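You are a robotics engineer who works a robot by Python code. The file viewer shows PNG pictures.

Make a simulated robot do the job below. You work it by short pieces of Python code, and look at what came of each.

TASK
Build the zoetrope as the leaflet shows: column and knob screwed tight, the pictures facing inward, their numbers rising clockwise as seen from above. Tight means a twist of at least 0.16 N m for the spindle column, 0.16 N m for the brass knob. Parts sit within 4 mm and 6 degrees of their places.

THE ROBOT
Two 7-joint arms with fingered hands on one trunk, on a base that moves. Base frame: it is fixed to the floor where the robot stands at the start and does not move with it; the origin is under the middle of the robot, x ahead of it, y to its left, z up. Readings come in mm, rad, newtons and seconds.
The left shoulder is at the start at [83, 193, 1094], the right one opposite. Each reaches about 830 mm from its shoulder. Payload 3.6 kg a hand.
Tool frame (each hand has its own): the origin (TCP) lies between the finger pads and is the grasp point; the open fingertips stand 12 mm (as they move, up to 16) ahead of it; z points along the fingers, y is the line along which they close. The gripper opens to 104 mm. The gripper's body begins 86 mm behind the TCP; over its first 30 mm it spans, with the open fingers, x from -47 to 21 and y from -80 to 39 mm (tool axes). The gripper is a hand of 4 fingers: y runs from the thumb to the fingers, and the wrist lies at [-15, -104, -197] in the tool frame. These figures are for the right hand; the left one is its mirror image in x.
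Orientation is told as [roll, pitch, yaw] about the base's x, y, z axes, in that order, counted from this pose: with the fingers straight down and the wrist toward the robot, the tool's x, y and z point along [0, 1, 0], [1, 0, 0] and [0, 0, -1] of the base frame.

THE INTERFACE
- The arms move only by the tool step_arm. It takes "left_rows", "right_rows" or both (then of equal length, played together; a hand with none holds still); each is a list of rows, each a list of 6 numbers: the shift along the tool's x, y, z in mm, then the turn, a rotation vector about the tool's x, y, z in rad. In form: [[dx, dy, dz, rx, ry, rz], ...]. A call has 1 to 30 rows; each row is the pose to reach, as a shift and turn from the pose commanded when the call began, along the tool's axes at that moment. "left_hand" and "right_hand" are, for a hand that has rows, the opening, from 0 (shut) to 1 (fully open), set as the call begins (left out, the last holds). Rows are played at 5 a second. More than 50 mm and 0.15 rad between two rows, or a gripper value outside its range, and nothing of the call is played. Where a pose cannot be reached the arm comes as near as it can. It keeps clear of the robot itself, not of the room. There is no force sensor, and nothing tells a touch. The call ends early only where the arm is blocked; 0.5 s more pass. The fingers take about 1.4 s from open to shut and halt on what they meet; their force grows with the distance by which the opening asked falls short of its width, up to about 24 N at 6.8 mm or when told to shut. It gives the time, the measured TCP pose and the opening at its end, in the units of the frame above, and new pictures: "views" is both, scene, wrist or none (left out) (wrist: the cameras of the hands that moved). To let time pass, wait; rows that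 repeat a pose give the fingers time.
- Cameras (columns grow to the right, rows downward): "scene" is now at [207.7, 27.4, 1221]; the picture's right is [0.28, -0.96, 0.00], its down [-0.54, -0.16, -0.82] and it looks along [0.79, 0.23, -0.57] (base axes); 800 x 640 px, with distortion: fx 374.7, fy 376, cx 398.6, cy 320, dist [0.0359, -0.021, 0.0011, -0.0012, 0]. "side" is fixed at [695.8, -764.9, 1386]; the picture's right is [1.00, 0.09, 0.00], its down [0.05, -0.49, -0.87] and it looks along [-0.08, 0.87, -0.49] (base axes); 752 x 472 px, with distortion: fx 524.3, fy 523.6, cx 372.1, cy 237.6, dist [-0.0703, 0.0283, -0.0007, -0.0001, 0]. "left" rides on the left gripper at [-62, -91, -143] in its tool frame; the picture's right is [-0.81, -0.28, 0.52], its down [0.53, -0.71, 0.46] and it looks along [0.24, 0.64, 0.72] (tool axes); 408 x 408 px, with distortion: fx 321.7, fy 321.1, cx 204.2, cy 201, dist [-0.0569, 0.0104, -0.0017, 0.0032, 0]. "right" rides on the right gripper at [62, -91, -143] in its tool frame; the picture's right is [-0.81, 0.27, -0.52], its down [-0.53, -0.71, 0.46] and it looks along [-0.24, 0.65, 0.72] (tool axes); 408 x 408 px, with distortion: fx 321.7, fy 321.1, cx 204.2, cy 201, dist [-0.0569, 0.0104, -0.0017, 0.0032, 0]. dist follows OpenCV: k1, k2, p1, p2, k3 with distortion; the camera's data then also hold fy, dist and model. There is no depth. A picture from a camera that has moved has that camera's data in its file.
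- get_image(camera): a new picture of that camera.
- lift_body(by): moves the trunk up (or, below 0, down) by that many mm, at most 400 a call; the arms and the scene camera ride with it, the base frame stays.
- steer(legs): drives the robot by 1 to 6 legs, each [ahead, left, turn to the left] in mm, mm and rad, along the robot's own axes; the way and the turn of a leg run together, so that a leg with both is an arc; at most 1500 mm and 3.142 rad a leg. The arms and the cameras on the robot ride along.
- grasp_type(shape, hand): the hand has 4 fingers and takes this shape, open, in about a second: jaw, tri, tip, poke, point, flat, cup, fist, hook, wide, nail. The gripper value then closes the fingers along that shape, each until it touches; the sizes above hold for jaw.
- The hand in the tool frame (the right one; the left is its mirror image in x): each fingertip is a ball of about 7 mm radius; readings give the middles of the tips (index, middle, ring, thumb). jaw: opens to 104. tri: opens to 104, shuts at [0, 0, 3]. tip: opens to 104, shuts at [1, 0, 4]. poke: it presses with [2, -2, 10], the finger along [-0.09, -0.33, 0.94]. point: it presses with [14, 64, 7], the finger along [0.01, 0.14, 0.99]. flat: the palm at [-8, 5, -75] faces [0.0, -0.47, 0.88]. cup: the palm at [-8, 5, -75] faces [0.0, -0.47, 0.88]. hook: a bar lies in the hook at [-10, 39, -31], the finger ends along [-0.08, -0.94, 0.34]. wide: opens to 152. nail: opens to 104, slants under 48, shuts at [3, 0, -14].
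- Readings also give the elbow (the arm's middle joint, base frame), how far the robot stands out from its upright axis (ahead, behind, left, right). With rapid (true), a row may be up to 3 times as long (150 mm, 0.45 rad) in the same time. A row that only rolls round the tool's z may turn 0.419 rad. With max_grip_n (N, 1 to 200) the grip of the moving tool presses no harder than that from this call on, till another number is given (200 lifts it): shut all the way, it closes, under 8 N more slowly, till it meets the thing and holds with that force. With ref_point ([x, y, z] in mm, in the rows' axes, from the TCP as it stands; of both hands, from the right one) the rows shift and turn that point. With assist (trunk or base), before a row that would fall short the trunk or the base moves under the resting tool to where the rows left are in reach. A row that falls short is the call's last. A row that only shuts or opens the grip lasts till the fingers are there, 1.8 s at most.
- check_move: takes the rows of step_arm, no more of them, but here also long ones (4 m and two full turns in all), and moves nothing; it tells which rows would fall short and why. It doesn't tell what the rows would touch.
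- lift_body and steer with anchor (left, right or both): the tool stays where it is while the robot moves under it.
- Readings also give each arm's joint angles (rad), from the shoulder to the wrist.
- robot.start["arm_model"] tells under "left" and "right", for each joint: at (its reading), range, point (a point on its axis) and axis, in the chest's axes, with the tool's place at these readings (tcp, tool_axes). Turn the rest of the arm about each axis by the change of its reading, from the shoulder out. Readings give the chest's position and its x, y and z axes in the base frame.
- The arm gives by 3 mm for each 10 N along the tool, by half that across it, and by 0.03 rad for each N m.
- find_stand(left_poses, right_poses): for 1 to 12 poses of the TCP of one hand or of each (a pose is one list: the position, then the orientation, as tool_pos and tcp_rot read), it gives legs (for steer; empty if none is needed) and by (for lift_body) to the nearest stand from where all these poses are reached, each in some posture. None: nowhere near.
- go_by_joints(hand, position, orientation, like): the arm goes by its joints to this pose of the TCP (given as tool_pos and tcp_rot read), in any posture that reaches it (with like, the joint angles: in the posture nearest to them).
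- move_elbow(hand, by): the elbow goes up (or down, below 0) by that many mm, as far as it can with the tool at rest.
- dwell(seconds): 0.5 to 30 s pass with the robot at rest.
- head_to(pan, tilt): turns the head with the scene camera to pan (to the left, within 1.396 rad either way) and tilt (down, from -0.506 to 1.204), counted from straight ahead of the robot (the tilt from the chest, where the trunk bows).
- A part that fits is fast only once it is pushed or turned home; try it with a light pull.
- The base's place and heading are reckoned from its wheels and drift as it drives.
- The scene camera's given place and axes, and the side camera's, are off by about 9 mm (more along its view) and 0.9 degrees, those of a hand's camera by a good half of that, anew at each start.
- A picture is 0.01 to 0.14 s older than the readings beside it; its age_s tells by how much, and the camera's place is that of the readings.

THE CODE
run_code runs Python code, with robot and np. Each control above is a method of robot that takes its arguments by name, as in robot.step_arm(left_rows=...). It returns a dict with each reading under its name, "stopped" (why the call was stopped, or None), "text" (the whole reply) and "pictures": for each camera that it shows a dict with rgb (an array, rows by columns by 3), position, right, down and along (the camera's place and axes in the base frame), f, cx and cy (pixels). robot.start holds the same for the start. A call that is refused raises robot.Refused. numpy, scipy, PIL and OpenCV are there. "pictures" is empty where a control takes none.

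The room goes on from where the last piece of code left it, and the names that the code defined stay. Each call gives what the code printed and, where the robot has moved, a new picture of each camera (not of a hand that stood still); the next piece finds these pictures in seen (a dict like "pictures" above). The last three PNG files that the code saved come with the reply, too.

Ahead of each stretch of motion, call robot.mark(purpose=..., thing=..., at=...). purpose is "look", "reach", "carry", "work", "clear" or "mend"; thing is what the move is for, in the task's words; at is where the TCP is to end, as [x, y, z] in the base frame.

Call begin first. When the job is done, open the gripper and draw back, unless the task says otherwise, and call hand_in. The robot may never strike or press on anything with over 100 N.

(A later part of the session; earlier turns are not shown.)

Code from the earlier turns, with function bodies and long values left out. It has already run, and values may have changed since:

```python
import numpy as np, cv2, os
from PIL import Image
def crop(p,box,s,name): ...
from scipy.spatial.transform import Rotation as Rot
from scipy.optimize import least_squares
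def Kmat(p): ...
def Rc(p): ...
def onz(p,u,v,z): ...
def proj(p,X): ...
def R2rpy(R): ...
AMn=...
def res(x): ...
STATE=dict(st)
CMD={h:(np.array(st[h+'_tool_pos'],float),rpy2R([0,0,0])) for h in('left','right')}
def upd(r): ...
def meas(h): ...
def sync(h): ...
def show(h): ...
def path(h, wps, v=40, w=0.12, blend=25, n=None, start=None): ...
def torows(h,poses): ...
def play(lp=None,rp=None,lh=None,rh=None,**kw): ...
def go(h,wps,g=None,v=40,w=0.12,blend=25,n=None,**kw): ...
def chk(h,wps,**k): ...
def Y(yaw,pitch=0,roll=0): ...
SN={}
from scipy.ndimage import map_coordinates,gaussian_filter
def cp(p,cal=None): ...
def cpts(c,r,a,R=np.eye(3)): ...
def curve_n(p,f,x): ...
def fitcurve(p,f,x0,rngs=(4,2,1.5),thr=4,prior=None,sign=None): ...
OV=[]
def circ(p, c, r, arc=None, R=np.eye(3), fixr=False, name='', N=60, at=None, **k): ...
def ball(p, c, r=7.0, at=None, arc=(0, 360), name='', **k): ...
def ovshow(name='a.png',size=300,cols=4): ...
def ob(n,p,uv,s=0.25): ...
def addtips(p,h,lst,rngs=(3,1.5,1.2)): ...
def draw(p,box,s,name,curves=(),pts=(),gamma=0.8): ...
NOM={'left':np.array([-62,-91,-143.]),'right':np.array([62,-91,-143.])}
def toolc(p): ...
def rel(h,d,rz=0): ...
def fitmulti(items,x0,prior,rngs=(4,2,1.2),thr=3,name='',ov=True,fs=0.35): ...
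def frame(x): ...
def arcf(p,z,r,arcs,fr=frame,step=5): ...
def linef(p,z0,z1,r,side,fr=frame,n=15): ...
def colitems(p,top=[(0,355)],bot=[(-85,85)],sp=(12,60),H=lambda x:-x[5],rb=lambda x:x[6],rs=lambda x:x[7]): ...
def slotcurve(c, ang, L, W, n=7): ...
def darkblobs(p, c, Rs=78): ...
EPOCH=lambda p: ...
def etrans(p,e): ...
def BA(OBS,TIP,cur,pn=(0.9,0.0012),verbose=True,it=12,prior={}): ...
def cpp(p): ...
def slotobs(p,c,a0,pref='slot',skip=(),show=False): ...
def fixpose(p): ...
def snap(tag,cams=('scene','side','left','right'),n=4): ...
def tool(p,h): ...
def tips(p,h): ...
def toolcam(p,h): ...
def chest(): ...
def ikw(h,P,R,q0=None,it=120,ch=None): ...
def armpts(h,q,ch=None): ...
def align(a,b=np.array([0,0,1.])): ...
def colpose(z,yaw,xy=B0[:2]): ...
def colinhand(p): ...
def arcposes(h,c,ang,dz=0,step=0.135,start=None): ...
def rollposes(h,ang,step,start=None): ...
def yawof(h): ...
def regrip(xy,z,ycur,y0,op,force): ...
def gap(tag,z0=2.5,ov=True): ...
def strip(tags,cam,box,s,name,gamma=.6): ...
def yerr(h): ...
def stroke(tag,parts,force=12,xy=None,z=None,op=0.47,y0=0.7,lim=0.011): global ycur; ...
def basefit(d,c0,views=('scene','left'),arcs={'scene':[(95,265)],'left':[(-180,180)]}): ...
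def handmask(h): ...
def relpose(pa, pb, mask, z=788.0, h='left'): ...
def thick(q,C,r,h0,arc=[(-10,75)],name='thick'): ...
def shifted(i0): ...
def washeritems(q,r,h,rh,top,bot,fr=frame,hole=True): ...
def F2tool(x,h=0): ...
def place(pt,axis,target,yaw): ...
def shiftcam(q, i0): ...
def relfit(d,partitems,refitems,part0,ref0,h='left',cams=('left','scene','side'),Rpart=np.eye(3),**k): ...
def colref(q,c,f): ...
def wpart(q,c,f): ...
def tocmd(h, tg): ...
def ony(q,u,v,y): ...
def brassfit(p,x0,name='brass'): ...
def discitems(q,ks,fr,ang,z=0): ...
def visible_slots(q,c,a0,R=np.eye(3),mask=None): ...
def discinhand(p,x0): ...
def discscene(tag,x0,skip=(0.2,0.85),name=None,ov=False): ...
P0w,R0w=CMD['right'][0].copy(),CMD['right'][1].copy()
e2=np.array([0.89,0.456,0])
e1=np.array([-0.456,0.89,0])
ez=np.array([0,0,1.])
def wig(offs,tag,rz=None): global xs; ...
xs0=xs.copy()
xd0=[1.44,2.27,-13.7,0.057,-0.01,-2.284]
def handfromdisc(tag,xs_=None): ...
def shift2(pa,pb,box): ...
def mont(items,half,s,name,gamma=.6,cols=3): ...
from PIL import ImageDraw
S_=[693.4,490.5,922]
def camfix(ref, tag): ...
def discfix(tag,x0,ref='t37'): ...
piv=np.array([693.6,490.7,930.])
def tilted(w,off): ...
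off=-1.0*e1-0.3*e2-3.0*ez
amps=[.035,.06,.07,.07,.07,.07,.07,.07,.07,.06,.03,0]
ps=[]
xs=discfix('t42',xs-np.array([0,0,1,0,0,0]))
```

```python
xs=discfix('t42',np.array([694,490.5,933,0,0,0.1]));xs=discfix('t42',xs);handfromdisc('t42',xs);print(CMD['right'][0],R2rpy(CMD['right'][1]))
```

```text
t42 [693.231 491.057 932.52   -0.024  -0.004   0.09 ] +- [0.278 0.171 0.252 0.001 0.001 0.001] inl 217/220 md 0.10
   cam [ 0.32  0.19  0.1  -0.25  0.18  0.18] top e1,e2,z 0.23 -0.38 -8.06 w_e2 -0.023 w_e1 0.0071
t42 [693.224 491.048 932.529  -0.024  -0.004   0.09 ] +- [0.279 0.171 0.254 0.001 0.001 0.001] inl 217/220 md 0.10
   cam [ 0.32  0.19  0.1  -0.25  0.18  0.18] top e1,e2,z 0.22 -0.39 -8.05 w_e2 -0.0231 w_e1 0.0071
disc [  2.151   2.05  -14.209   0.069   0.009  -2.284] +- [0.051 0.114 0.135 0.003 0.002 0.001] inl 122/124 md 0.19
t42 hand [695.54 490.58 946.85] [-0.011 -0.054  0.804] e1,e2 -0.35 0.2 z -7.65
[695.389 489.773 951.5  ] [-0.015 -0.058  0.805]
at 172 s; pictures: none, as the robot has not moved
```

```python
print('base shift',shift2(SN['t37']['scene'],SN['t42']['scene'],(308,355,416,402)),'leaf',shift2(SN['t37']['scene'],SN['t42']['scene'],(505,260,600,360)))
def relevel(w,dz,pv,dxy=(0,0)):
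    Rr=Rot.from_rotvec([w[0],w[1],0]).as_matrix();p,R=CMD['right'];pm=meas('right')[0]
    return (p+(Rr-np.eye(3))@(pm-pv)+np.array([dxy[0],dxy[1],dz]),Rr@R)
robot.mark(purpose='carry',thing='slotted disc',at=[695.5,490.5,910.5])
tg=relevel([0.02,0.003],-5,np.array([693.4,490.8,925.]))
go('right',[tg],n=2);snap('t43',('scene','right'));xs=discfix('t43',np.array([693.5,490.7,927.5,0,0,0.09]));xs=discfix('t43',xs);handfromdisc('t43',xs)
```

```text
base shift [0.07 0.26] leaf [0.1 0.2]
right pos [695.1 489.7 942.5] rpy [ 0.001 -0.07   0.802] err [-0.4  0.4 -4. ] [-0.     0.    -0.002] w 20.9 q [ 2.19  0.07 -1.51  1.62 -2.05  1.13 -2.27]
t43 [692.917 491.049 928.512  -0.011  -0.017   0.089] +- [0.272 0.166 0.252 0.001 0.002 0.001] inl 213/220 md 0.10
   cam [ 0.41  0.23  0.09 -0.27  0.25  0.28] top e1,e2,z 0.36 -0.66 -12.06 w_e2 -0.017 w_e1 -0.01
t43 [692.888 491.033 928.542  -0.011  -0.017   0.089] +- [0.272 0.166 0.252 0.001 0.002 0.001] inl 213/220 md 0.09
   cam [ 0.41  0.23  0.09 -0.27  0.25  0.28] top e1,e2,z 0.36 -0.69 -12.03 w_e2 -0.0171 w_e1 -0.01
disc [  2.036   1.997 -14.086   0.07    0.021  -2.285] +- [0.052 0.111 0.135 0.003 0.002 0.001] inl 123/124 md 0.19
t43 hand [695.03 490.29 942.73] [ 0.001 -0.073  0.803] e1,e2 -0.37 -0.38 z -11.77
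at 173 s; pictures: scene, right, side
```

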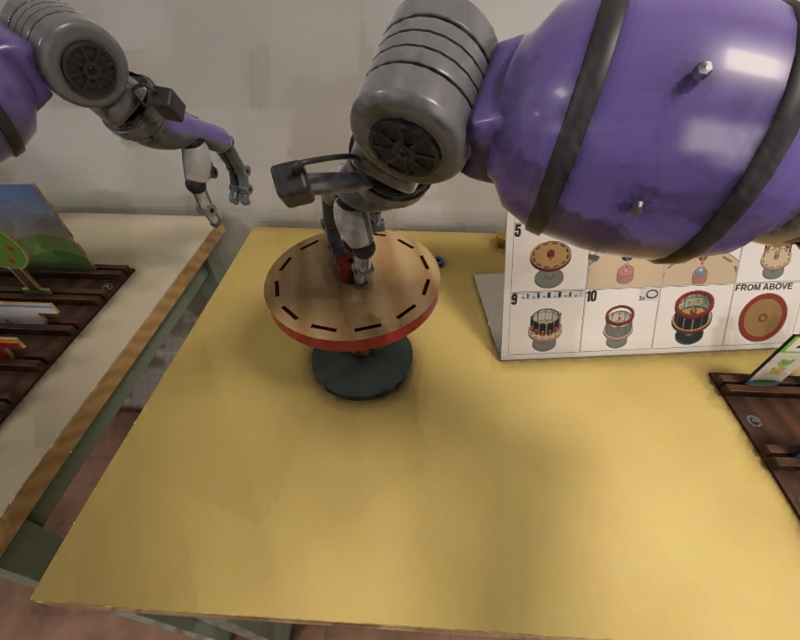

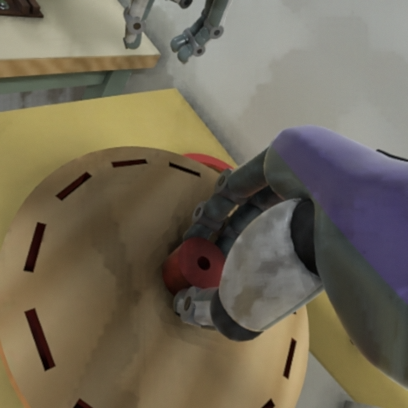

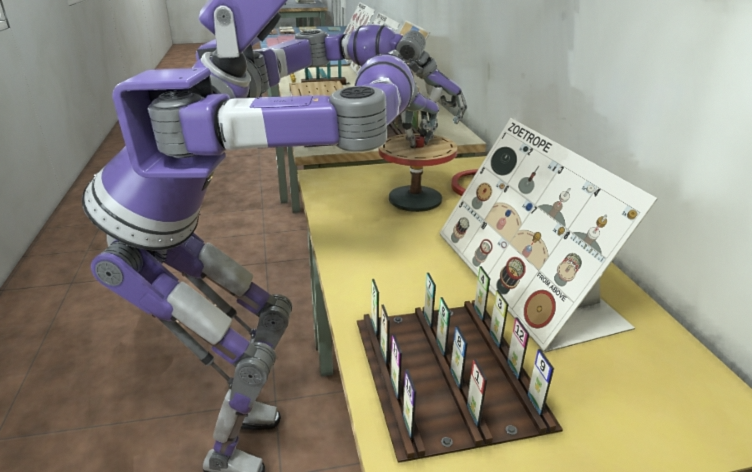

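```python
CMD['right']=(CMD['right'][0]-np.array([0,0,4.]),CMD['right'][1])
tg=relevel([0.002,0.006],-8,np.array([693.4,490.8,925.]),(0.7,-0.5))
go('right',[tg],n=2);snap('t44',('scene','right'));xs=discfix('t44',np.array([693.5,490.7,920.5,0,0,0.09]));xs=discfix('t44',xs);handfromdisc('t44',xs)
```

```text
right pos [696.7 489.9 934.9] rpy [ 0.004 -0.065  0.803] err [0.4 1.1 0.5] [-0.004 -0.    -0.001] w 20.9 q [ 2.18  0.07 -1.52  1.62 -2.05  1.12 -2.28]
t44 [693.553 490.842 920.421   0.002   0.002   0.087] +- [0.284 0.173 0.269 0.001 0.002 0.002] inl 214/220 md 0.09
   cam [ 0.14  0.3   0.15 -0.27  0.    0.18] top e1,e2,z -0.11 -0.19 -20.16 w_e2 0.0028 w_e1 0.001
t44 [693.553 490.841 920.418   0.002   0.002   0.087] +- [0.285 0.173 0.27  0.001 0.002 0.002] inl 214/220 md 0.10
   cam [ 0.14  0.3   0.15 -0.27  0.    0.18] top e1,e2,z -0.11 -0.19 -20.16 w_e2 0.0027 w_e1 0.0011
disc [  2.523   1.988 -14.027   0.067  -0.001  -2.289] +- [0.049 0.106 0.131 0.003 0.002 0.001] inl 120/124 md 0.16
t44 hand [696.12 489.82 934.54] [ 0.002 -0.067  0.804] e1,e2 -1.29 0.37 z -19.96
at 174 s; pictures: scene, right, side
```

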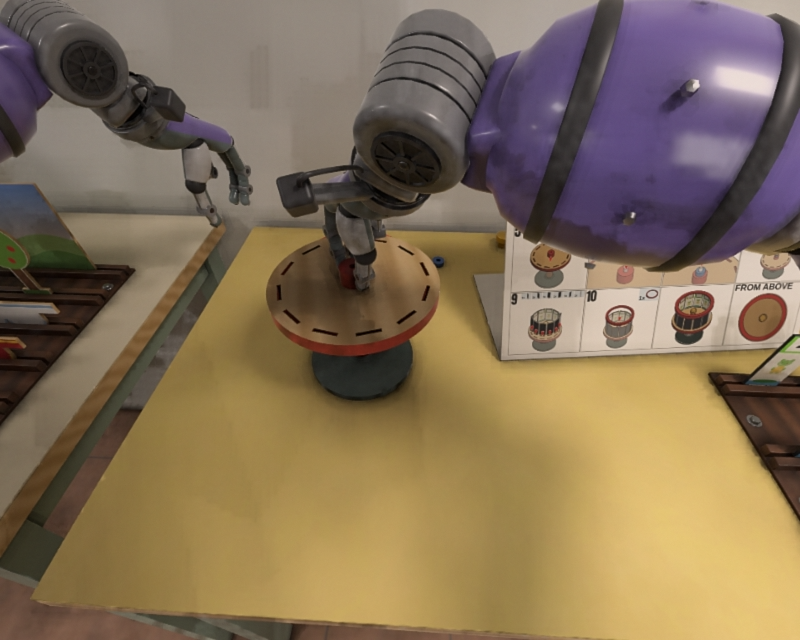

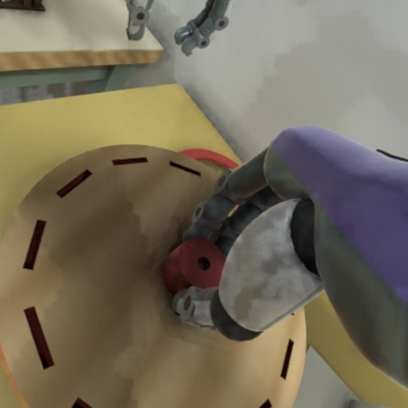

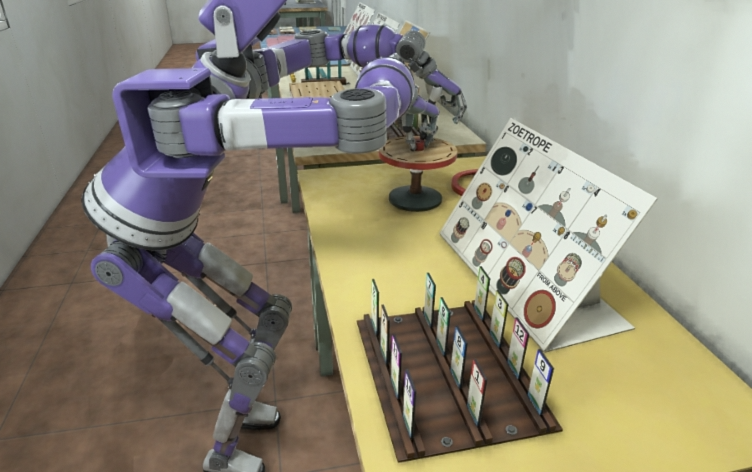

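```python
p,R=CMD['right'];go('right',[(p+np.array([-0.2,0.1,-25.2]),R)],n=5);snap('t45',('scene','right'));xs=discfix('t45',np.array([693.5,490.7,896,0,0,0.09]));xs=discfix('t45',xs);handfromdisc('t45',xs)
```

```text
right pos [695.7 490.  911.8] rpy [ 0.01  -0.066  0.804] err [-0.4  1.1  2.6] [0.001 0.003 0.001] w 21.0 q [ 2.14  0.08 -1.55  1.62 -2.1   1.09 -2.26]
t45 [693.469 490.917 897.556   0.001   0.      0.087] +- [0.297 0.177 0.303 0.002 0.002 0.001] inl 207/220 md 0.09
   cam [ 0.17  0.25  0.22 -0.3   0.13  0.11] top e1,e2,z -0.01 -0.23 -43.02 w_e2 0.0005 w_e1 -0.0002
t45 [693.466 490.912 897.554   0.001   0.      0.087] +- [0.297 0.177 0.302 0.002 0.002 0.001] inl 207/220 md 0.09
   cam [ 0.17  0.25  0.22 -0.3   0.13  0.11] top e1,e2,z -0.01 -0.23 -43.02 w_e2 0.0006 w_e1 -0.0001
disc [  2.369   2.059 -13.903   0.067   0.009  -2.289] +- [0.047 0.104 0.121 0.003 0.002 0.001] inl 113/124 md 0.11
t45 hand [696.05 489.99 911.54] [ 0.01  -0.067  0.805] e1,e2 -1.11 0.39 z -42.96
at 175 s; pictures: scene, right, side
```

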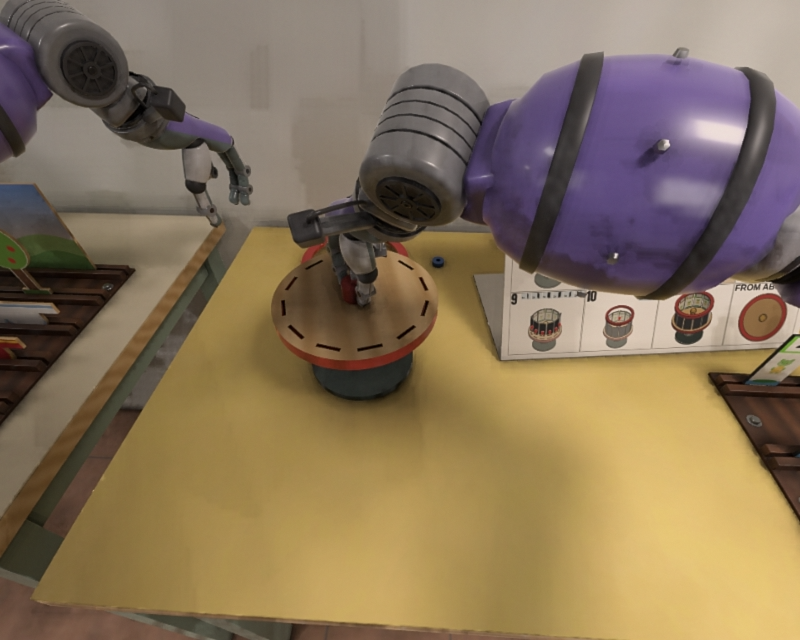

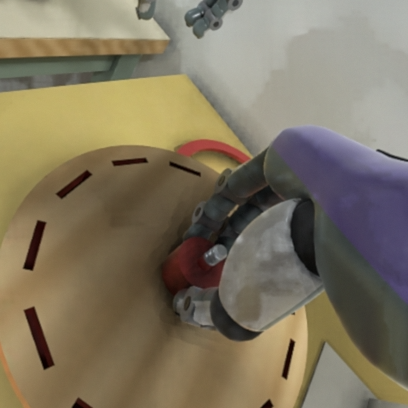

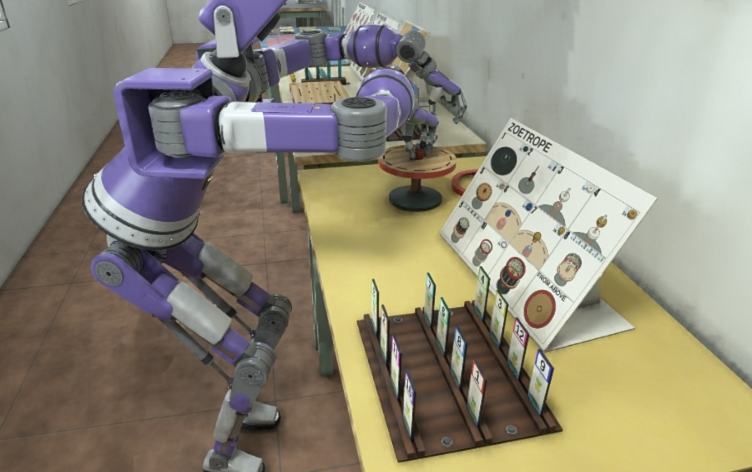

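```python
p=SN['t45']['right'];q=toolcam(p,'right');xd=discinhand(p,xd0);c,R=frame(xd)
crop(p,(150,205,270,325),8,'a.png')
for zz in (20,30,36,38,40): print(zz,proj(q,np.array([c+R[:,2]*zz])).round(1))
# collar & knob pictures
its=[]
for tg,dd in SN.items():
    for c_,p_ in dd.items():
        q_=cp(p_);X_=np.array([[1028,354,800.]]);dist=(X_[0]-q_['position'])@q_['along']
        if dist>30:
            uv=proj(q_,X_)[0];H,W=p_['rgb'].shape[:2]
            if 8<uv[0]<W-8 and 8<uv[1]<H-8 and c_ in('left','right'): print(tg,c_,uv.round(),round(dist),np.round(q_['position']))
```

```text
disc [  2.369   2.059 -13.903   0.067   0.009  -2.289] +- [0.047 0.104 0.121 0.003 0.002 0.001] inl 113/124 md 0.11
20 [[203.5 262.7]]
30 [[213.4 255.6]]
36 [[219.8 251. ]]
38 [[222.  249.4]]
40 [[224.2 247.8]]
s0 left [177.  99.] 692 [ 408.  252. 1168.]
s4 left [202.  18.] 609 [ 420.  129. 1074.]
t0 right [ 77. 111.] 515 [ 647.  229. 1212.]
t80 left [140.  76.] 459 [586. 486. 999.]
t20 left [298.  34.] 433 [ 615.  431. 1083.]
t24 right [306. 120.] 537 [ 509.  242. 1033.]
t26 right [306. 120.] 538 [ 508.  241. 1033.]
t27 right [306. 120.] 538 [ 508.  241. 1033.]
t28 left [307.  49.] 443 [ 611.  424. 1088.]
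t28 right [306. 120.] 538 [ 508.  241. 1033.]
t29 left [301.  39.] 432 [ 611.  423. 1072.]
t29 right [306. 120.] 538 [ 508.  241. 1033.]
t30 right [306. 120.] 538 [ 508.  241. 1033.]
t31 right [344.  88.] 486 [504. 240. 957.]
t32 right [327. 102.] 509 [506. 242. 995.]
t33 right [343. 335.] 478 [ 580.  469. 1116.]
t34 right [348. 336.] 470 [ 579.  467. 1105.]
t35 right [351. 334.] 466 [ 580.  465. 1099.]
t36 right [351. 339.] 463 [ 579.  465. 1097.]
t37 right [351. 339.] 463 [ 579.  465. 1097.]
t38 right [351. 339.] 462 [ 580.  465. 1096.]
t39 right [351. 339.] 463 [ 579.  465. 1097.]
t40 right [351. 339.] 463 [ 580.  463. 1098.]
t41 right [352. 338.] 462 [ 579.  463. 1096.]
t42 right [356. 337.] 457 [ 581.  463. 1091.]
t43 right [361. 337.] 453 [ 579.  461. 1085.]
t44 right [367. 336.] 446 [ 582.  461. 1078.]
t45 right [383. 332.] 429 [ 581.  460. 1056.]
at 175 s; pictures: a.png
```

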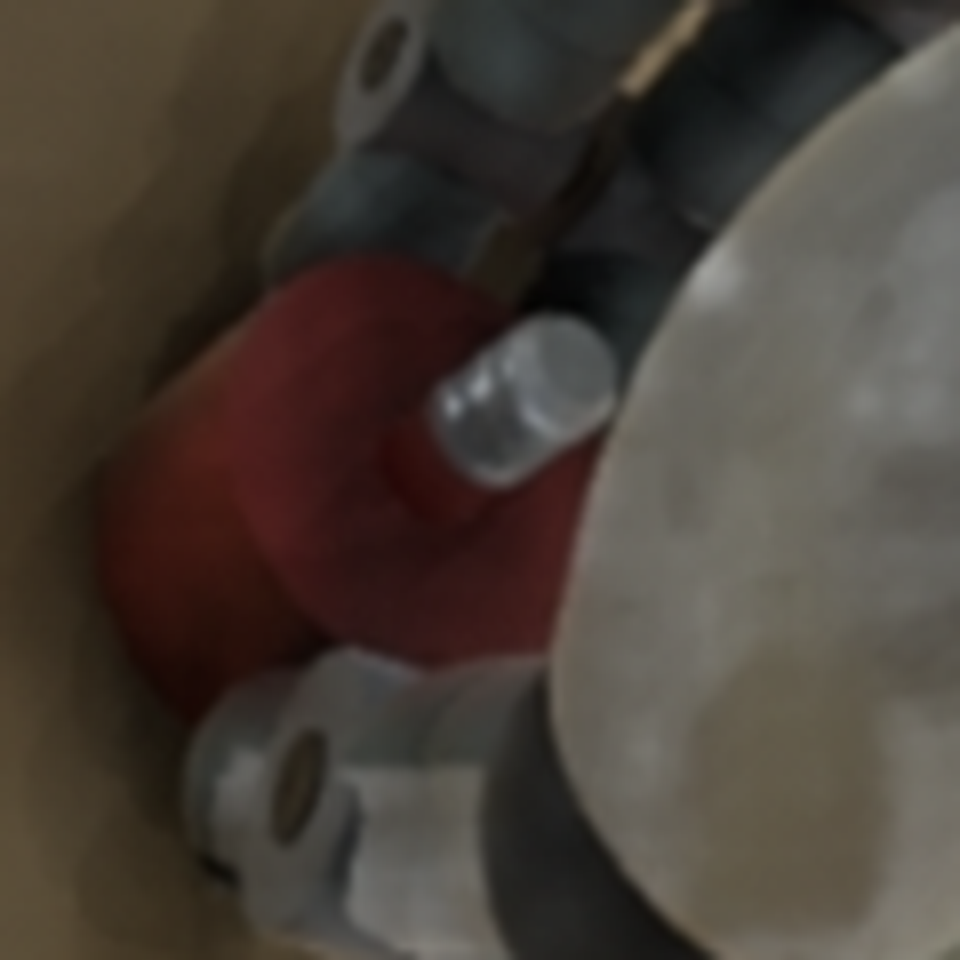

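```python
K_=[1028,354,800]
mont([('t37','scene',K_),('t37','right',K_),('t80','left',K_),('t20','left',K_),('t28','left',K_),('t0','right',K_)],24,10,'a.png',gamma=.8)
B_=[940.8,452.4,785]
mont([('t45','scene',B_),('t80','left',B_),('t20','left',B_),('t28','left',B_),('t29','left',B_),('t0','right',B_)],24,10,'b.png',gamma=.8)
```

```text
at 175 s; pictures: a.png, b.png
```

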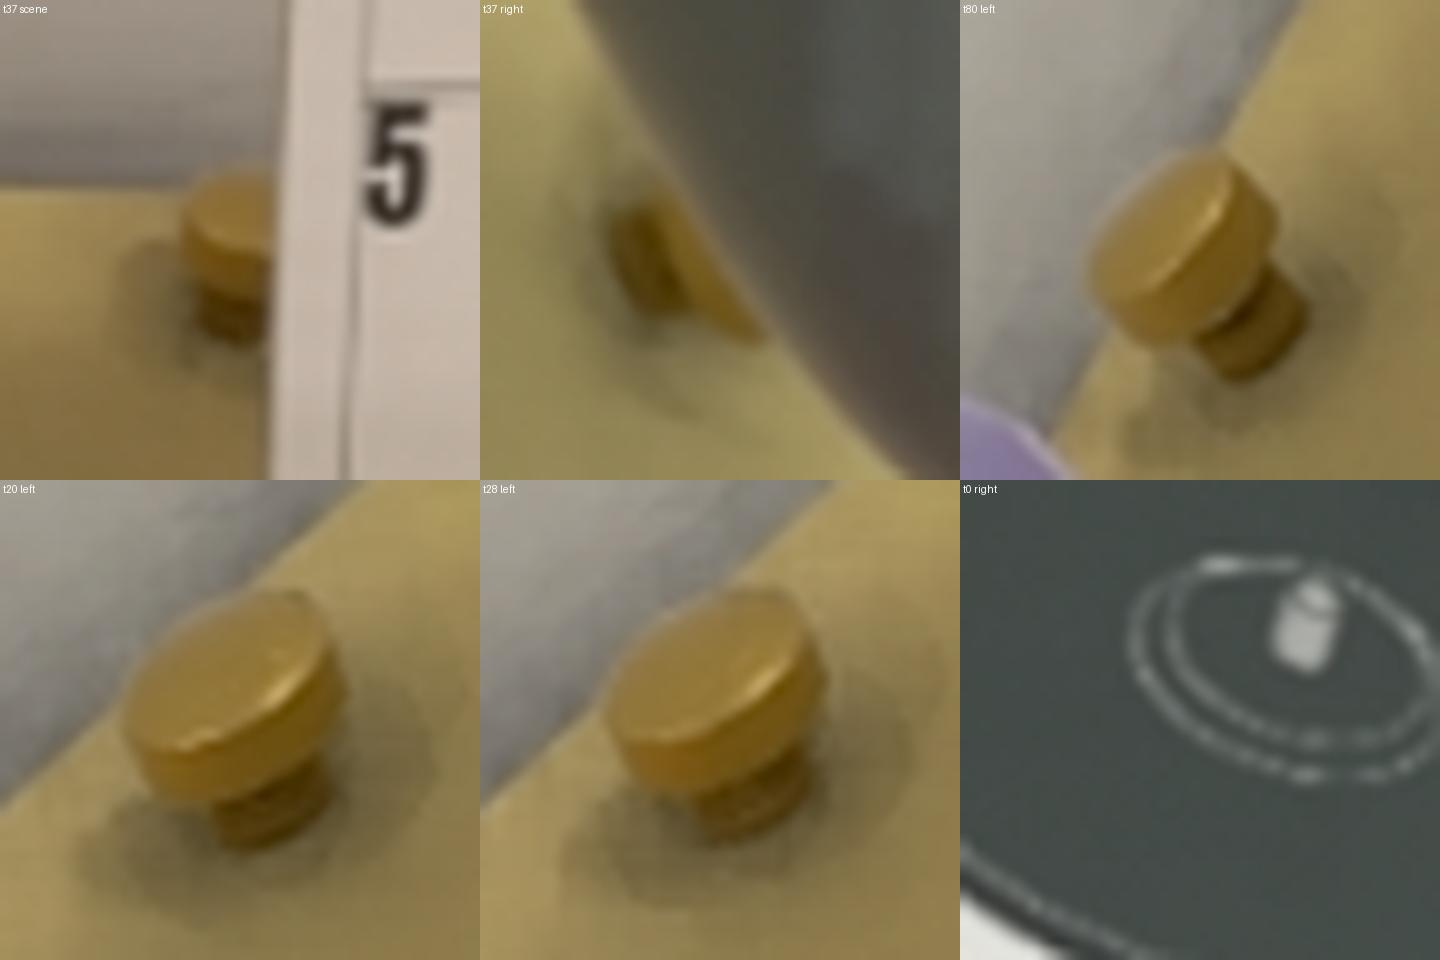

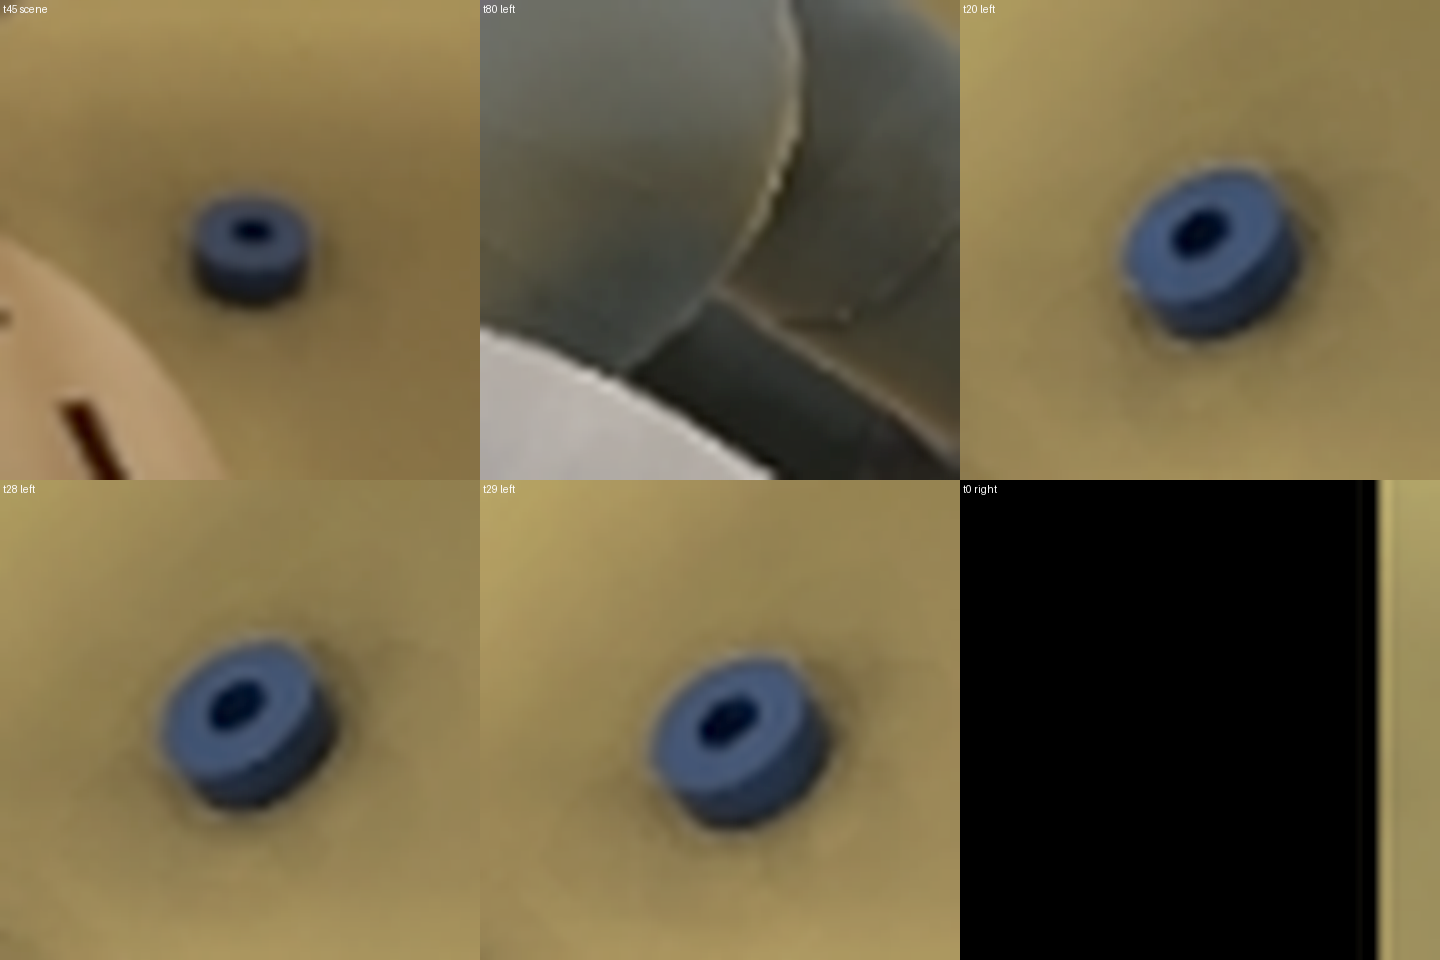

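```python
LF=[np.array(v,float) for v in [(755,308,782),(891,367,1044),(1060,-21,1044),(924,-80,782)]]
gs=np.linspace(0,1,25);LFP=np.array([(LF[0]*(1-a)+LF[3]*a)*(1-b)+(LF[1]*(1-a)+LF[2]*a)*b for a in gs for b in gs])
SP=np.array([693.5,490.8])
ZP=np.vstack([np.c_[SP[0]+r*np.cos(np.linspace(0,6.28,36)),SP[1]+r*np.sin(np.linspace(0,6.28,36)),np.full(36,z)] for r,z in[(100,898),(50,898),(4,934)]])
def segd(a,b,P):
    t=np.clip((P-a)@(b-a)/((b-a)@(b-a)),0,1);return np.linalg.norm(P-a-t[:,None]*(b-a),axis=1).min()
def chat(dx=0,dy=0,dth=0,dz=0):
    c,C=chest();x,y,th=STATE['robot x, y, heading'];o=np.array([x,y,0]);Rz_=Rot.from_euler('z',dth).as_matrix();return o+np.array([dx,dy,dz])+Rz_@(c-o),Rz_@C
def report(h,P,R,ch,q0=None,obs=None):
    q,e=ikw(h,P,R,q0,ch=ch);A=armpts(h,q,ch);sh,el,wr=A[1],A[3],A[5];cam=np.array(P)+R@NOM[h]
    o=obs or dict(leaf=LFP,zoe=ZP)
    print(h,np.round(P),R2rpy(R).round(2),'e %.1f'%e,'q',q.round(2),'el',el.round(),'wr',wr.round(),'d %.0f'%np.linalg.norm(wr-sh),{k:(round(segd(el,wr,v)),round(np.linalg.norm(v-cam,axis=1).min()),round(segd(wr,np.array(P),v))) for k,v in o.items()});return q
print(AMn['left']['rng'],AMn['right']['rng'])
for d in (130,160):
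    ch=chat(d,0);print(d);q=None
    for P,R in [((925,481,980),Y(-.9)),((941,452,775),Y(-.9)),((941,452,775),Y(-1.3)),((693.5,490.8,940),Y(-1.3)),((693.5,490.8,915),Y(-1.7)),((1028,354,803),Y(-.7)),((1028,354,803),Y(-1.0))]:
        q=report('left',P,R,ch,q)
```

```text
[[-1.152  2.967]
 [-0.401  2.566]
 [-2.566  2.566]
 [ 0.035  2.513]
 [-2.862  2.862]
 [-2.007  2.007]
 [-3.002  3.002]] [[-1.152  2.967]
 [-0.401  2.566]
 [-2.566  2.566]
 [ 0.035  2.513]
 [-2.862  2.862]
 [-2.007  2.007]
 [-3.002  3.002]]
130
left [925 481 980] [ 0.   0.  -0.9] e 0.0 q [ 2.21  0.88 -1.41  1.49  1.79 -1.17 -0.32] el [ 623.  707. 1116.] wr [ 872.  572. 1177.] d 481 {'leaf': (245, 181, 134), 'zoe': (247, 226, 155)}
left [941 452 775] [ 0.   0.  -0.9] e 0.0 q [ 1.83  0.77 -1.47  1.37  1.62 -0.8  -0.41] el [ 638.  680. 1024.] wr [888. 543. 972.] d 501 {'leaf': (188, 143, 182), 'zoe': (103, 47, 113)}
left [941 452 775] [ 0.   0.  -1.3] e 0.0 q [ 1.78  0.65 -1.32  1.11  1.85 -1.08 -1.04] el [ 656.  650. 1010.] wr [927. 557. 972.] d 541 {'leaf': (206, 180, 198), 'zoe': (105, 70, 141)}
left [694. 491. 940.] [ 0.   0.  -1.3] e 0.0 q [ 1.93  1.45 -1.19  2.3   1.96 -1.14 -0.5 ] el [ 470.  789. 1093.] wr [ 680.  595. 1137.] d 299 {'leaf': (325, 340, 202), 'zoe': (227, 183, 7)}
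left [694. 491. 915.] [ 0.   0.  -1.7] e 0.0 q [ 1.86  1.33 -1.2   2.16  2.08 -1.29 -0.93] el [ 504.  780. 1078.] wr [ 722.  592. 1112.] d 335 {'leaf': (290, 328, 199), 'zoe': (205, 160, 5)}
left [1028  354  803] [ 0.   0.  -0.7] e 0.0 q [ 1.88  0.34 -1.36  0.93  1.41 -0.88 -0.18] el [ 700.  563. 1023.] wr [ 958.  433. 1000.] d 562 {'leaf': (98, 70, 103), 'zoe': (107, 165, 197)}
left [1028  354  803] [ 0.  0. -1.] e 0.0 q [ 1.88  0.23 -1.23  0.65  1.62 -1.02 -0.75] el [ 707.  530. 1024.] wr [ 984.  450. 1000.] d 587 {'leaf': (112, 88, 132), 'zoe': (97, 159, 215)}
160
left [925 481 980] [ 0.   0.  -0.9] e 0.0 q [ 2.22  0.97 -1.42  1.64  1.78 -1.15 -0.24] el [ 634.  725. 1115.] wr [ 872.  572. 1177.] d 452 {'leaf': (245, 181, 134), 'zoe': (252, 226, 155)}
left [941 452 775] [ 0.   0.  -0.9] e 0.0 q [ 1.83  0.85 -1.5   1.54  1.56 -0.77 -0.31] el [ 651.  700. 1028.] wr [888. 543. 972.] d 472 {'leaf': (188, 143, 182), 'zoe': (108, 47, 113)}
left [941 452 775] [ 0.   0.  -1.3] e 0.0 q [ 1.78  0.75 -1.37  1.31  1.84 -1.02 -0.94] el [ 667.  677. 1013.] wr [927. 557. 972.] d 512 {'leaf': (206, 180, 198), 'zoe': (114, 70, 141)}
left [694. 491. 940.] [ 0.   0.  -1.3] e 0.0 q [ 1.96  1.54 -1.21  2.4   1.98 -1.11 -0.49] el [ 473.  794. 1099.] wr [ 680.  595. 1137.] d 272 {'leaf': (325, 340, 202), 'zoe': (227, 183, 7)}
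left [694. 491. 915.] [ 0.   0.  -1.7] e 0.0 q [ 1.88  1.41 -1.23  2.27  2.09 -1.24 -0.92] el [ 509.  787. 1086.] wr [ 722.  592. 1112.] d 307 {'leaf': (290, 328, 199), 'zoe': (205, 160, 5)}
left [1028  354  803] [ 0.   0.  -0.7] e 0.0 q [ 1.87  0.45 -1.4   1.17  1.33 -0.87 -0.01] el [ 719.  595. 1022.] wr [ 958.  433. 1000.] d 533 {'leaf': (101, 70, 103), 'zoe': (118, 165, 197)}
left [1028  354  803] [ 0.  0. -1.] e 0.0 q [ 1.85  0.38 -1.3   0.98  1.58 -0.97 -0.56] el [ 724.  576. 1017.] wr [ 984.  450. 1000.] d 557 {'leaf': (122, 88, 132), 'zoe': (115, 159, 215)}
at 175 s; pictures: none, as the robot has not moved
```

```python
robot.mark(purpose='clear',thing='slotted disc',at=[530,90,1010])
p,R=CMD['right'];play(rp=[(p+np.array([0,0,2.]),R)],rh=0.45)
p,R=CMD['right']
rp=path('right',[(p+np.array([0,0,55.]),R),((600,330,1010),Y(0.5)),((530,90,1010),Y(-0.1))],v=42,w=0.11,blend=30)
lp=path('left',[((775,600,985),Y(-0.5)),((780,470,985),Y(-1.1))],v=36,w=0.12,blend=30)
lp=[CMD['left']]*max(3,len(rp)-len(lp))+lp
print(len(rp),len(lp))
n=max(len(rp),len(lp));rp+= [rp[-1]]*(n-len(rp))
print(min(np.linalg.norm(a[0]-b[0]) for a,b in zip(lp,rp)))
print(robot.check_move(left_rows=torows('left',lp),right_rows=torows('right',rp))['text'])
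play(lp=lp,rp=rp)
snap('t46')
```

```text
right pos [695.3 490.9 912.2] rpy [ 0.01  -0.066  0.804] err [-0.8  2.   1. ] [0.001 0.003 0.001] w 26.5 q [ 2.14  0.07 -1.55  1.62 -2.1   1.09 -2.26]
14 15
242.64454785244297
right hand would fall short: row 10, 11, 12, 13, 14, 15 (row 10: joint 4 at its end (1 is at the shoulder); short by 24.0 mm and 0.052 rad; the last pose is in reach with the trunk moved by -100.0 mm; with assist the robot looks for a place from which the rows are in reach)
left fingertips at the last pose, as now bent (base frame): [[785.0, 439.0, 980.0], [801.0, 448.0, 980.0], [798.0, 487.0, 1039.0], [766.0, 496.0, 981.0]]
right fingertips at the last pose, as now bent (base frame): [[552.0, 98.0, 1006.0], [548.0, 80.0, 1007.0], [524.0, 67.0, 1077.0], [508.0, 92.0, 1008.0]]
clock: 178.1
left_tool_pos: [774.6, 569.6, 984.7]
left_tcp_rot: [0.005, 0.002, -0.634]
left_width: 43.5
left_shape: tri
left_fingertips: [[-8.8, 28.9, 4.1], [9.7, 28.3, 3.0], [24.5, -6.5, -55.1], [-0.3, -30.5, 2.6]]
left_joint angles: [2.271, 1.11, -1.475, 1.607, 1.721, -1.14, -0.15]
left_elbow: [434.9, 750.0, 1122.3]
right_tool_pos: [571.3, 229.6, 1011.9]
right_tcp_rot: [0.003, 0.001, 0.245]
right_width: 47.6
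right_shape: tri
right_fingertips: [[7.8, 30.8, 4.4], [-9.4, 31.4, 4.2], [-25.0, -7.1, -55.0], [0.3, -31.8, 3.3]]
right_joint angles: [2.402, 0.754, -1.309, 2.515, -1.749, 1.646, -1.625]
right_elbow: [519.1, -94.4, 1171.2]
right hand out of reach, approached as far as the arm can: row 10 (row 10: joint 4 at its end (1 is at the shoulder); short by 24.0 mm and 0.052 rad)
left joints allow a turn about the tool's z of: [1.396, -3.142]
right joints allow a turn about the tool's z of: [5.061, -1.047]
trunk travel left (down, up): [-328.0, 208.0]
robot x, y, heading: [196.8, 291.8, 0.01]
stands out: [643.0, 278.0, 524.0, 454.0]
chest position: [261.3, 291.1, 1108.5]
chest axes: [[0.8406, 0.0075, -0.5416], [-0.0092, 1.0, -0.0003], [0.5415, 0.0053, 0.8407]]
head pan, tilt: [0.353, 0.799]
left pos [774.6 569.6 984.7] rpy [ 0.005  0.002 -0.634] err [-5.4 99.6 -0.3] [ 0.005 -0.003  0.466] w 43.5 q [ 2.27  1.11 -1.48  1.61  1.72 -1.14 -0.15]
right pos [ 571.3  229.6 1011.9] rpy [0.003 0.001 0.245] err [ 41.3 139.6   1.9] [0.003 0.001 0.345] w 47.6 q [ 2.4   0.75 -1.31  2.52 -1.75  1.65 -1.62]
at 178 s; pictures: scene, right, left, side
```

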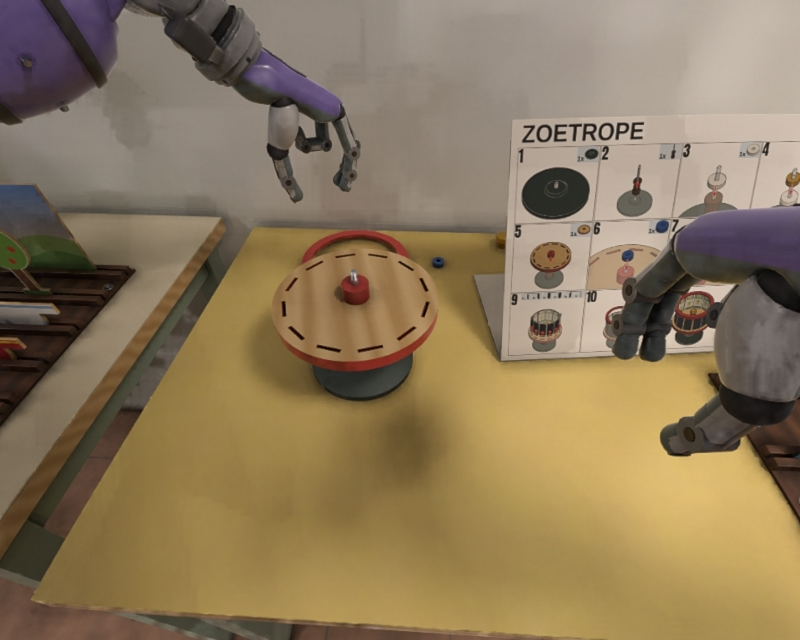

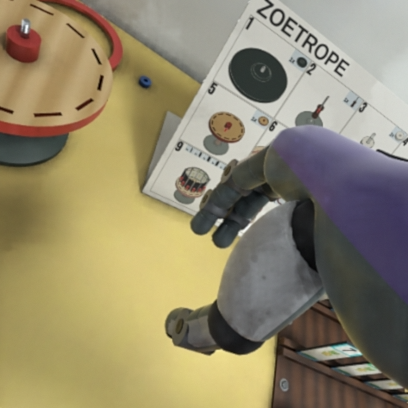

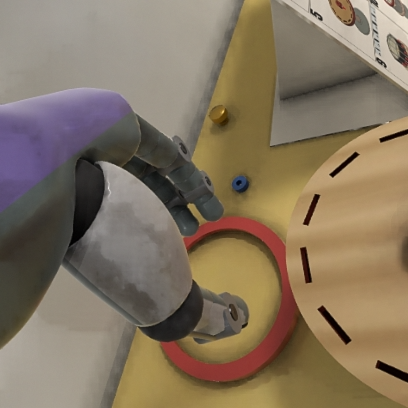

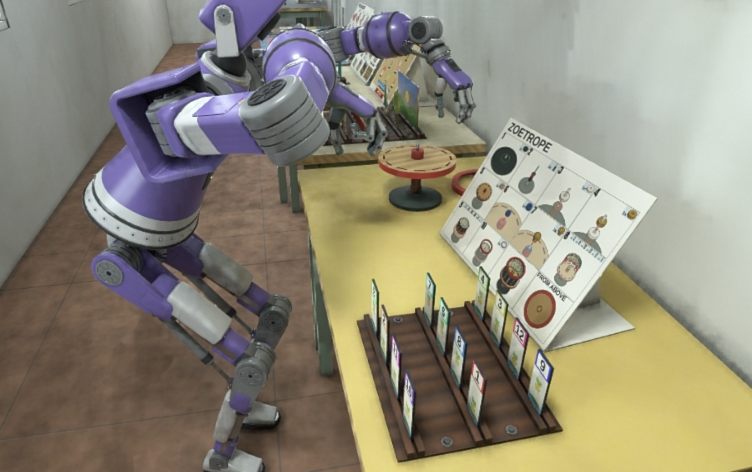

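```python
CMD['left']=lp[9];sync('right')
_play0=play
def play(lp=None,rp=None,lh=None,rh=None,force=False,**kw):
    n=max(len(lp or []),len(rp or []))
    if not force and n<=30:
        a={h+'_rows':torows(h,ps+[ps[-1]]*(n-len(ps))) for h,ps in(('left',lp),('right',rp)) if ps}
        t=robot.check_move(**a)['text']
        if 'fall short' in t or 'every row' not in t: raise RuntimeError(t[:900])
    return _play0(lp,rp,lh,rh,**kw)
robot.mark(purpose='reach',thing='blue collar',at=[941,452,776])
go('left',[((780,480,975),Y(-1.1))],v=36)
r=upd(robot.steer(legs=[[150,0,0]]));print(r['text'])
def rebase(old,new):
    Rz_=Rot.from_euler('z',new[2]-old[2]).as_matrix()
    for h in CMD: CMD[h]=(Rz_@(CMD[h][0]-np.array([old[0],old[1],0]))+np.array([new[0],new[1],0]),Rz_@CMD[h][1])
rebase([196.8,291.8,0.01],STATE['robot x, y, heading']);show('left');show('right')
snap('u0')
```

```text
left pos [779.4 479.1 974.2] rpy [ 0.002  0.003 -1.097] err [-0.6 -0.9 -0.8] [ 0.004 -0.     0.003] w 43.5 q [ 2.21  0.89 -1.44  1.48  1.92 -1.2  -0.55]
clock: 181.6
left_tool_pos: [923.5, 479.5, 974.9]
left_tcp_rot: [0.002, 0.001, -1.097]
left_width: 43.5
left_shape: tri
left_fingertips: [[-8.8, 28.9, 4.1], [9.7, 28.3, 3.0], [24.5, -6.5, -55.1], [-0.3, -30.5, 2.6]]
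left_joint angles: [2.213, 0.892, -1.436, 1.475, 1.92, -1.201, -0.548]
left_elbow: [636.4, 709.8, 1117.1]
right_tool_pos: [716.4, 229.9, 1012.7]
right_tcp_rot: [-0.002, 0.006, 0.245]
right_width: 47.6
right_shape: tri
right_fingertips: [[7.8, 30.8, 4.4], [-9.4, 31.4, 4.2], [-25.0, -7.1, -55.0], [0.3, -31.8, 3.3]]
right_joint angles: [2.405, 0.752, -1.307, 2.51, -1.74, 1.649, -1.632]
right_elbow: [663.8, -92.0, 1167.2]
trunk travel left (down, up): [-328.0, 208.0]
robot x, y, heading: [341.9, 293.8, 0.003]
stands out: [639.0, 279.0, 485.0, 454.0]
chest position: [406.1, 290.4, 1107.6]
chest axes: [[0.8406, 0.0066, -0.5416], [-0.0078, 1.0, 0.0], [0.5416, 0.0042, 0.8406]]
head pan, tilt: [0.353, 0.799]
left pos [923.5 479.5 974.9] rpy [ 0.002  0.001 -1.097] err [-2.9  1.6 -0.1] [ 0.002 -0.001  0.01 ] w 43.5 q [ 2.21  0.89 -1.44  1.48  1.92 -1.2  -0.55]
right pos [ 716.4  229.9 1012.7] rpy [-0.002  0.006  0.245] err [0.4 0.9 0.8] [-0.006  0.004  0.007] w 47.6 q [ 2.4   0.75 -1.31  2.51 -1.74  1.65 -1.63]
at 182 s; pictures: scene, right, left, side
```

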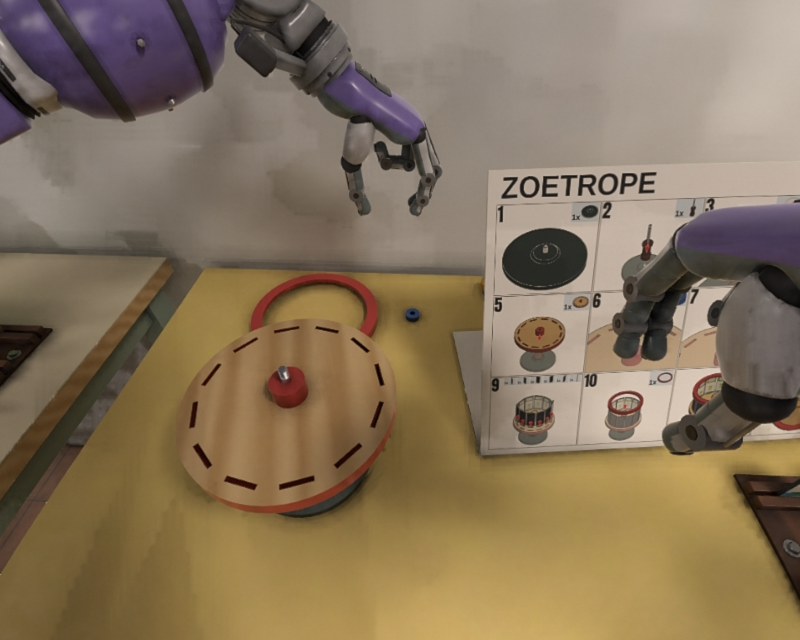

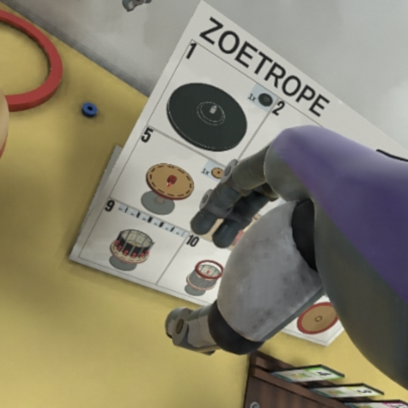

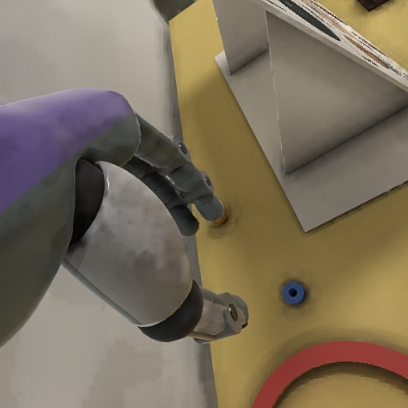

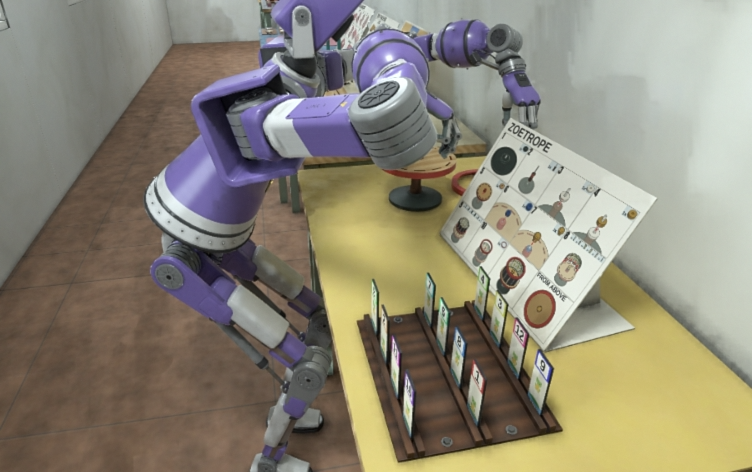

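```python
rebase([341.9,293.8,0.003],[341.9,293.8,0.009]);show('left');show('right')
ql=cp(SN['u0']['left']);qs=cp(SN['u0']['scene']);qr=cp(SN['u0']['right'])
print(onz(ql,293,293,787.5),onz(qs,412.5,313.5,787.5),onz(qr,89,108.5,787.5))
def collaritems(q,hole=True):
    it=[arcf(q,0,lambda x:x[5],[(0,355)],frame,10),arcf(q,lambda x:-x[6],lambda x:x[5],[(-60,60)],frame,10)]
    if hole: it.append(arcf(q,0,lambda x:x[7],[(0,345)],frame,15))
    return it
OV.clear()
xb=fitmulti(collaritems(ql),np.r_[onz(ql,293,293,787.5),0,0,11,7,4.2],[3,3,.01,1e-4,1e-4,1,2,.5],name='left')
xb2=fitmulti(collaritems(ql)+collaritems(qs,False)+collaritems(qr,False),xb,[3,3,3,1e-4,1e-4,1,2,.5],name='all')
xs=discscene('u0',[693.5,490.9,897.5,0,0,0.087],skip=(9,9),ov=True);xs=discscene('u0',xs,skip=(9,9))
ovshow('a.png')
q46=cp(SN['t46']['left']);crop(SN['t46']['left'],(195,92,243,140),10,'b.png')
```

```text
left pos [923.5 479.5 974.9] rpy [ 0.002  0.001 -1.097] err [-1.8 -1.9 -0.1] [ 0.002 -0.001  0.004] w 43.5 q [ 2.21  0.89 -1.44  1.48  1.92 -1.2  -0.55]
right pos [ 716.4  229.9 1012.7] rpy [-0.002  0.006  0.245] err [ 0.1 -1.3  0.8] [-0.006  0.004  0.001] w 47.6 q [ 2.4   0.75 -1.31  2.51 -1.74  1.65 -1.63]
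[939.932 453.629 787.5  ] [939.356 451.772 787.5  ] [940.708 453.016 787.5  ]
left [940.567 452.785 787.5    -0.     -0.     11.083   0.075   4.154] +- [0.102 0.1   0.017 0.    0.    0.093 0.642 0.119] inl 73/73 md 0.09
all [940.26  453.023 788.494  -0.     -0.     11.021  -0.093   4.136] +- [0.146 0.097 0.316 0.    0.    0.083 0.459 0.119] inl 166/171 md 0.20
u0 [693.351 490.749 897.334   0.001   0.      0.086] +- [0.094 0.116 0.204 0.002 0.002 0.001] inl 240/240 md 0.09
u0 [693.351 490.753 897.328   0.001   0.      0.086] +- [0.095 0.117 0.206 0.002 0.002 0.001] inl 240/240 md 0.10
at 182 s; pictures: a.png, b.png
```

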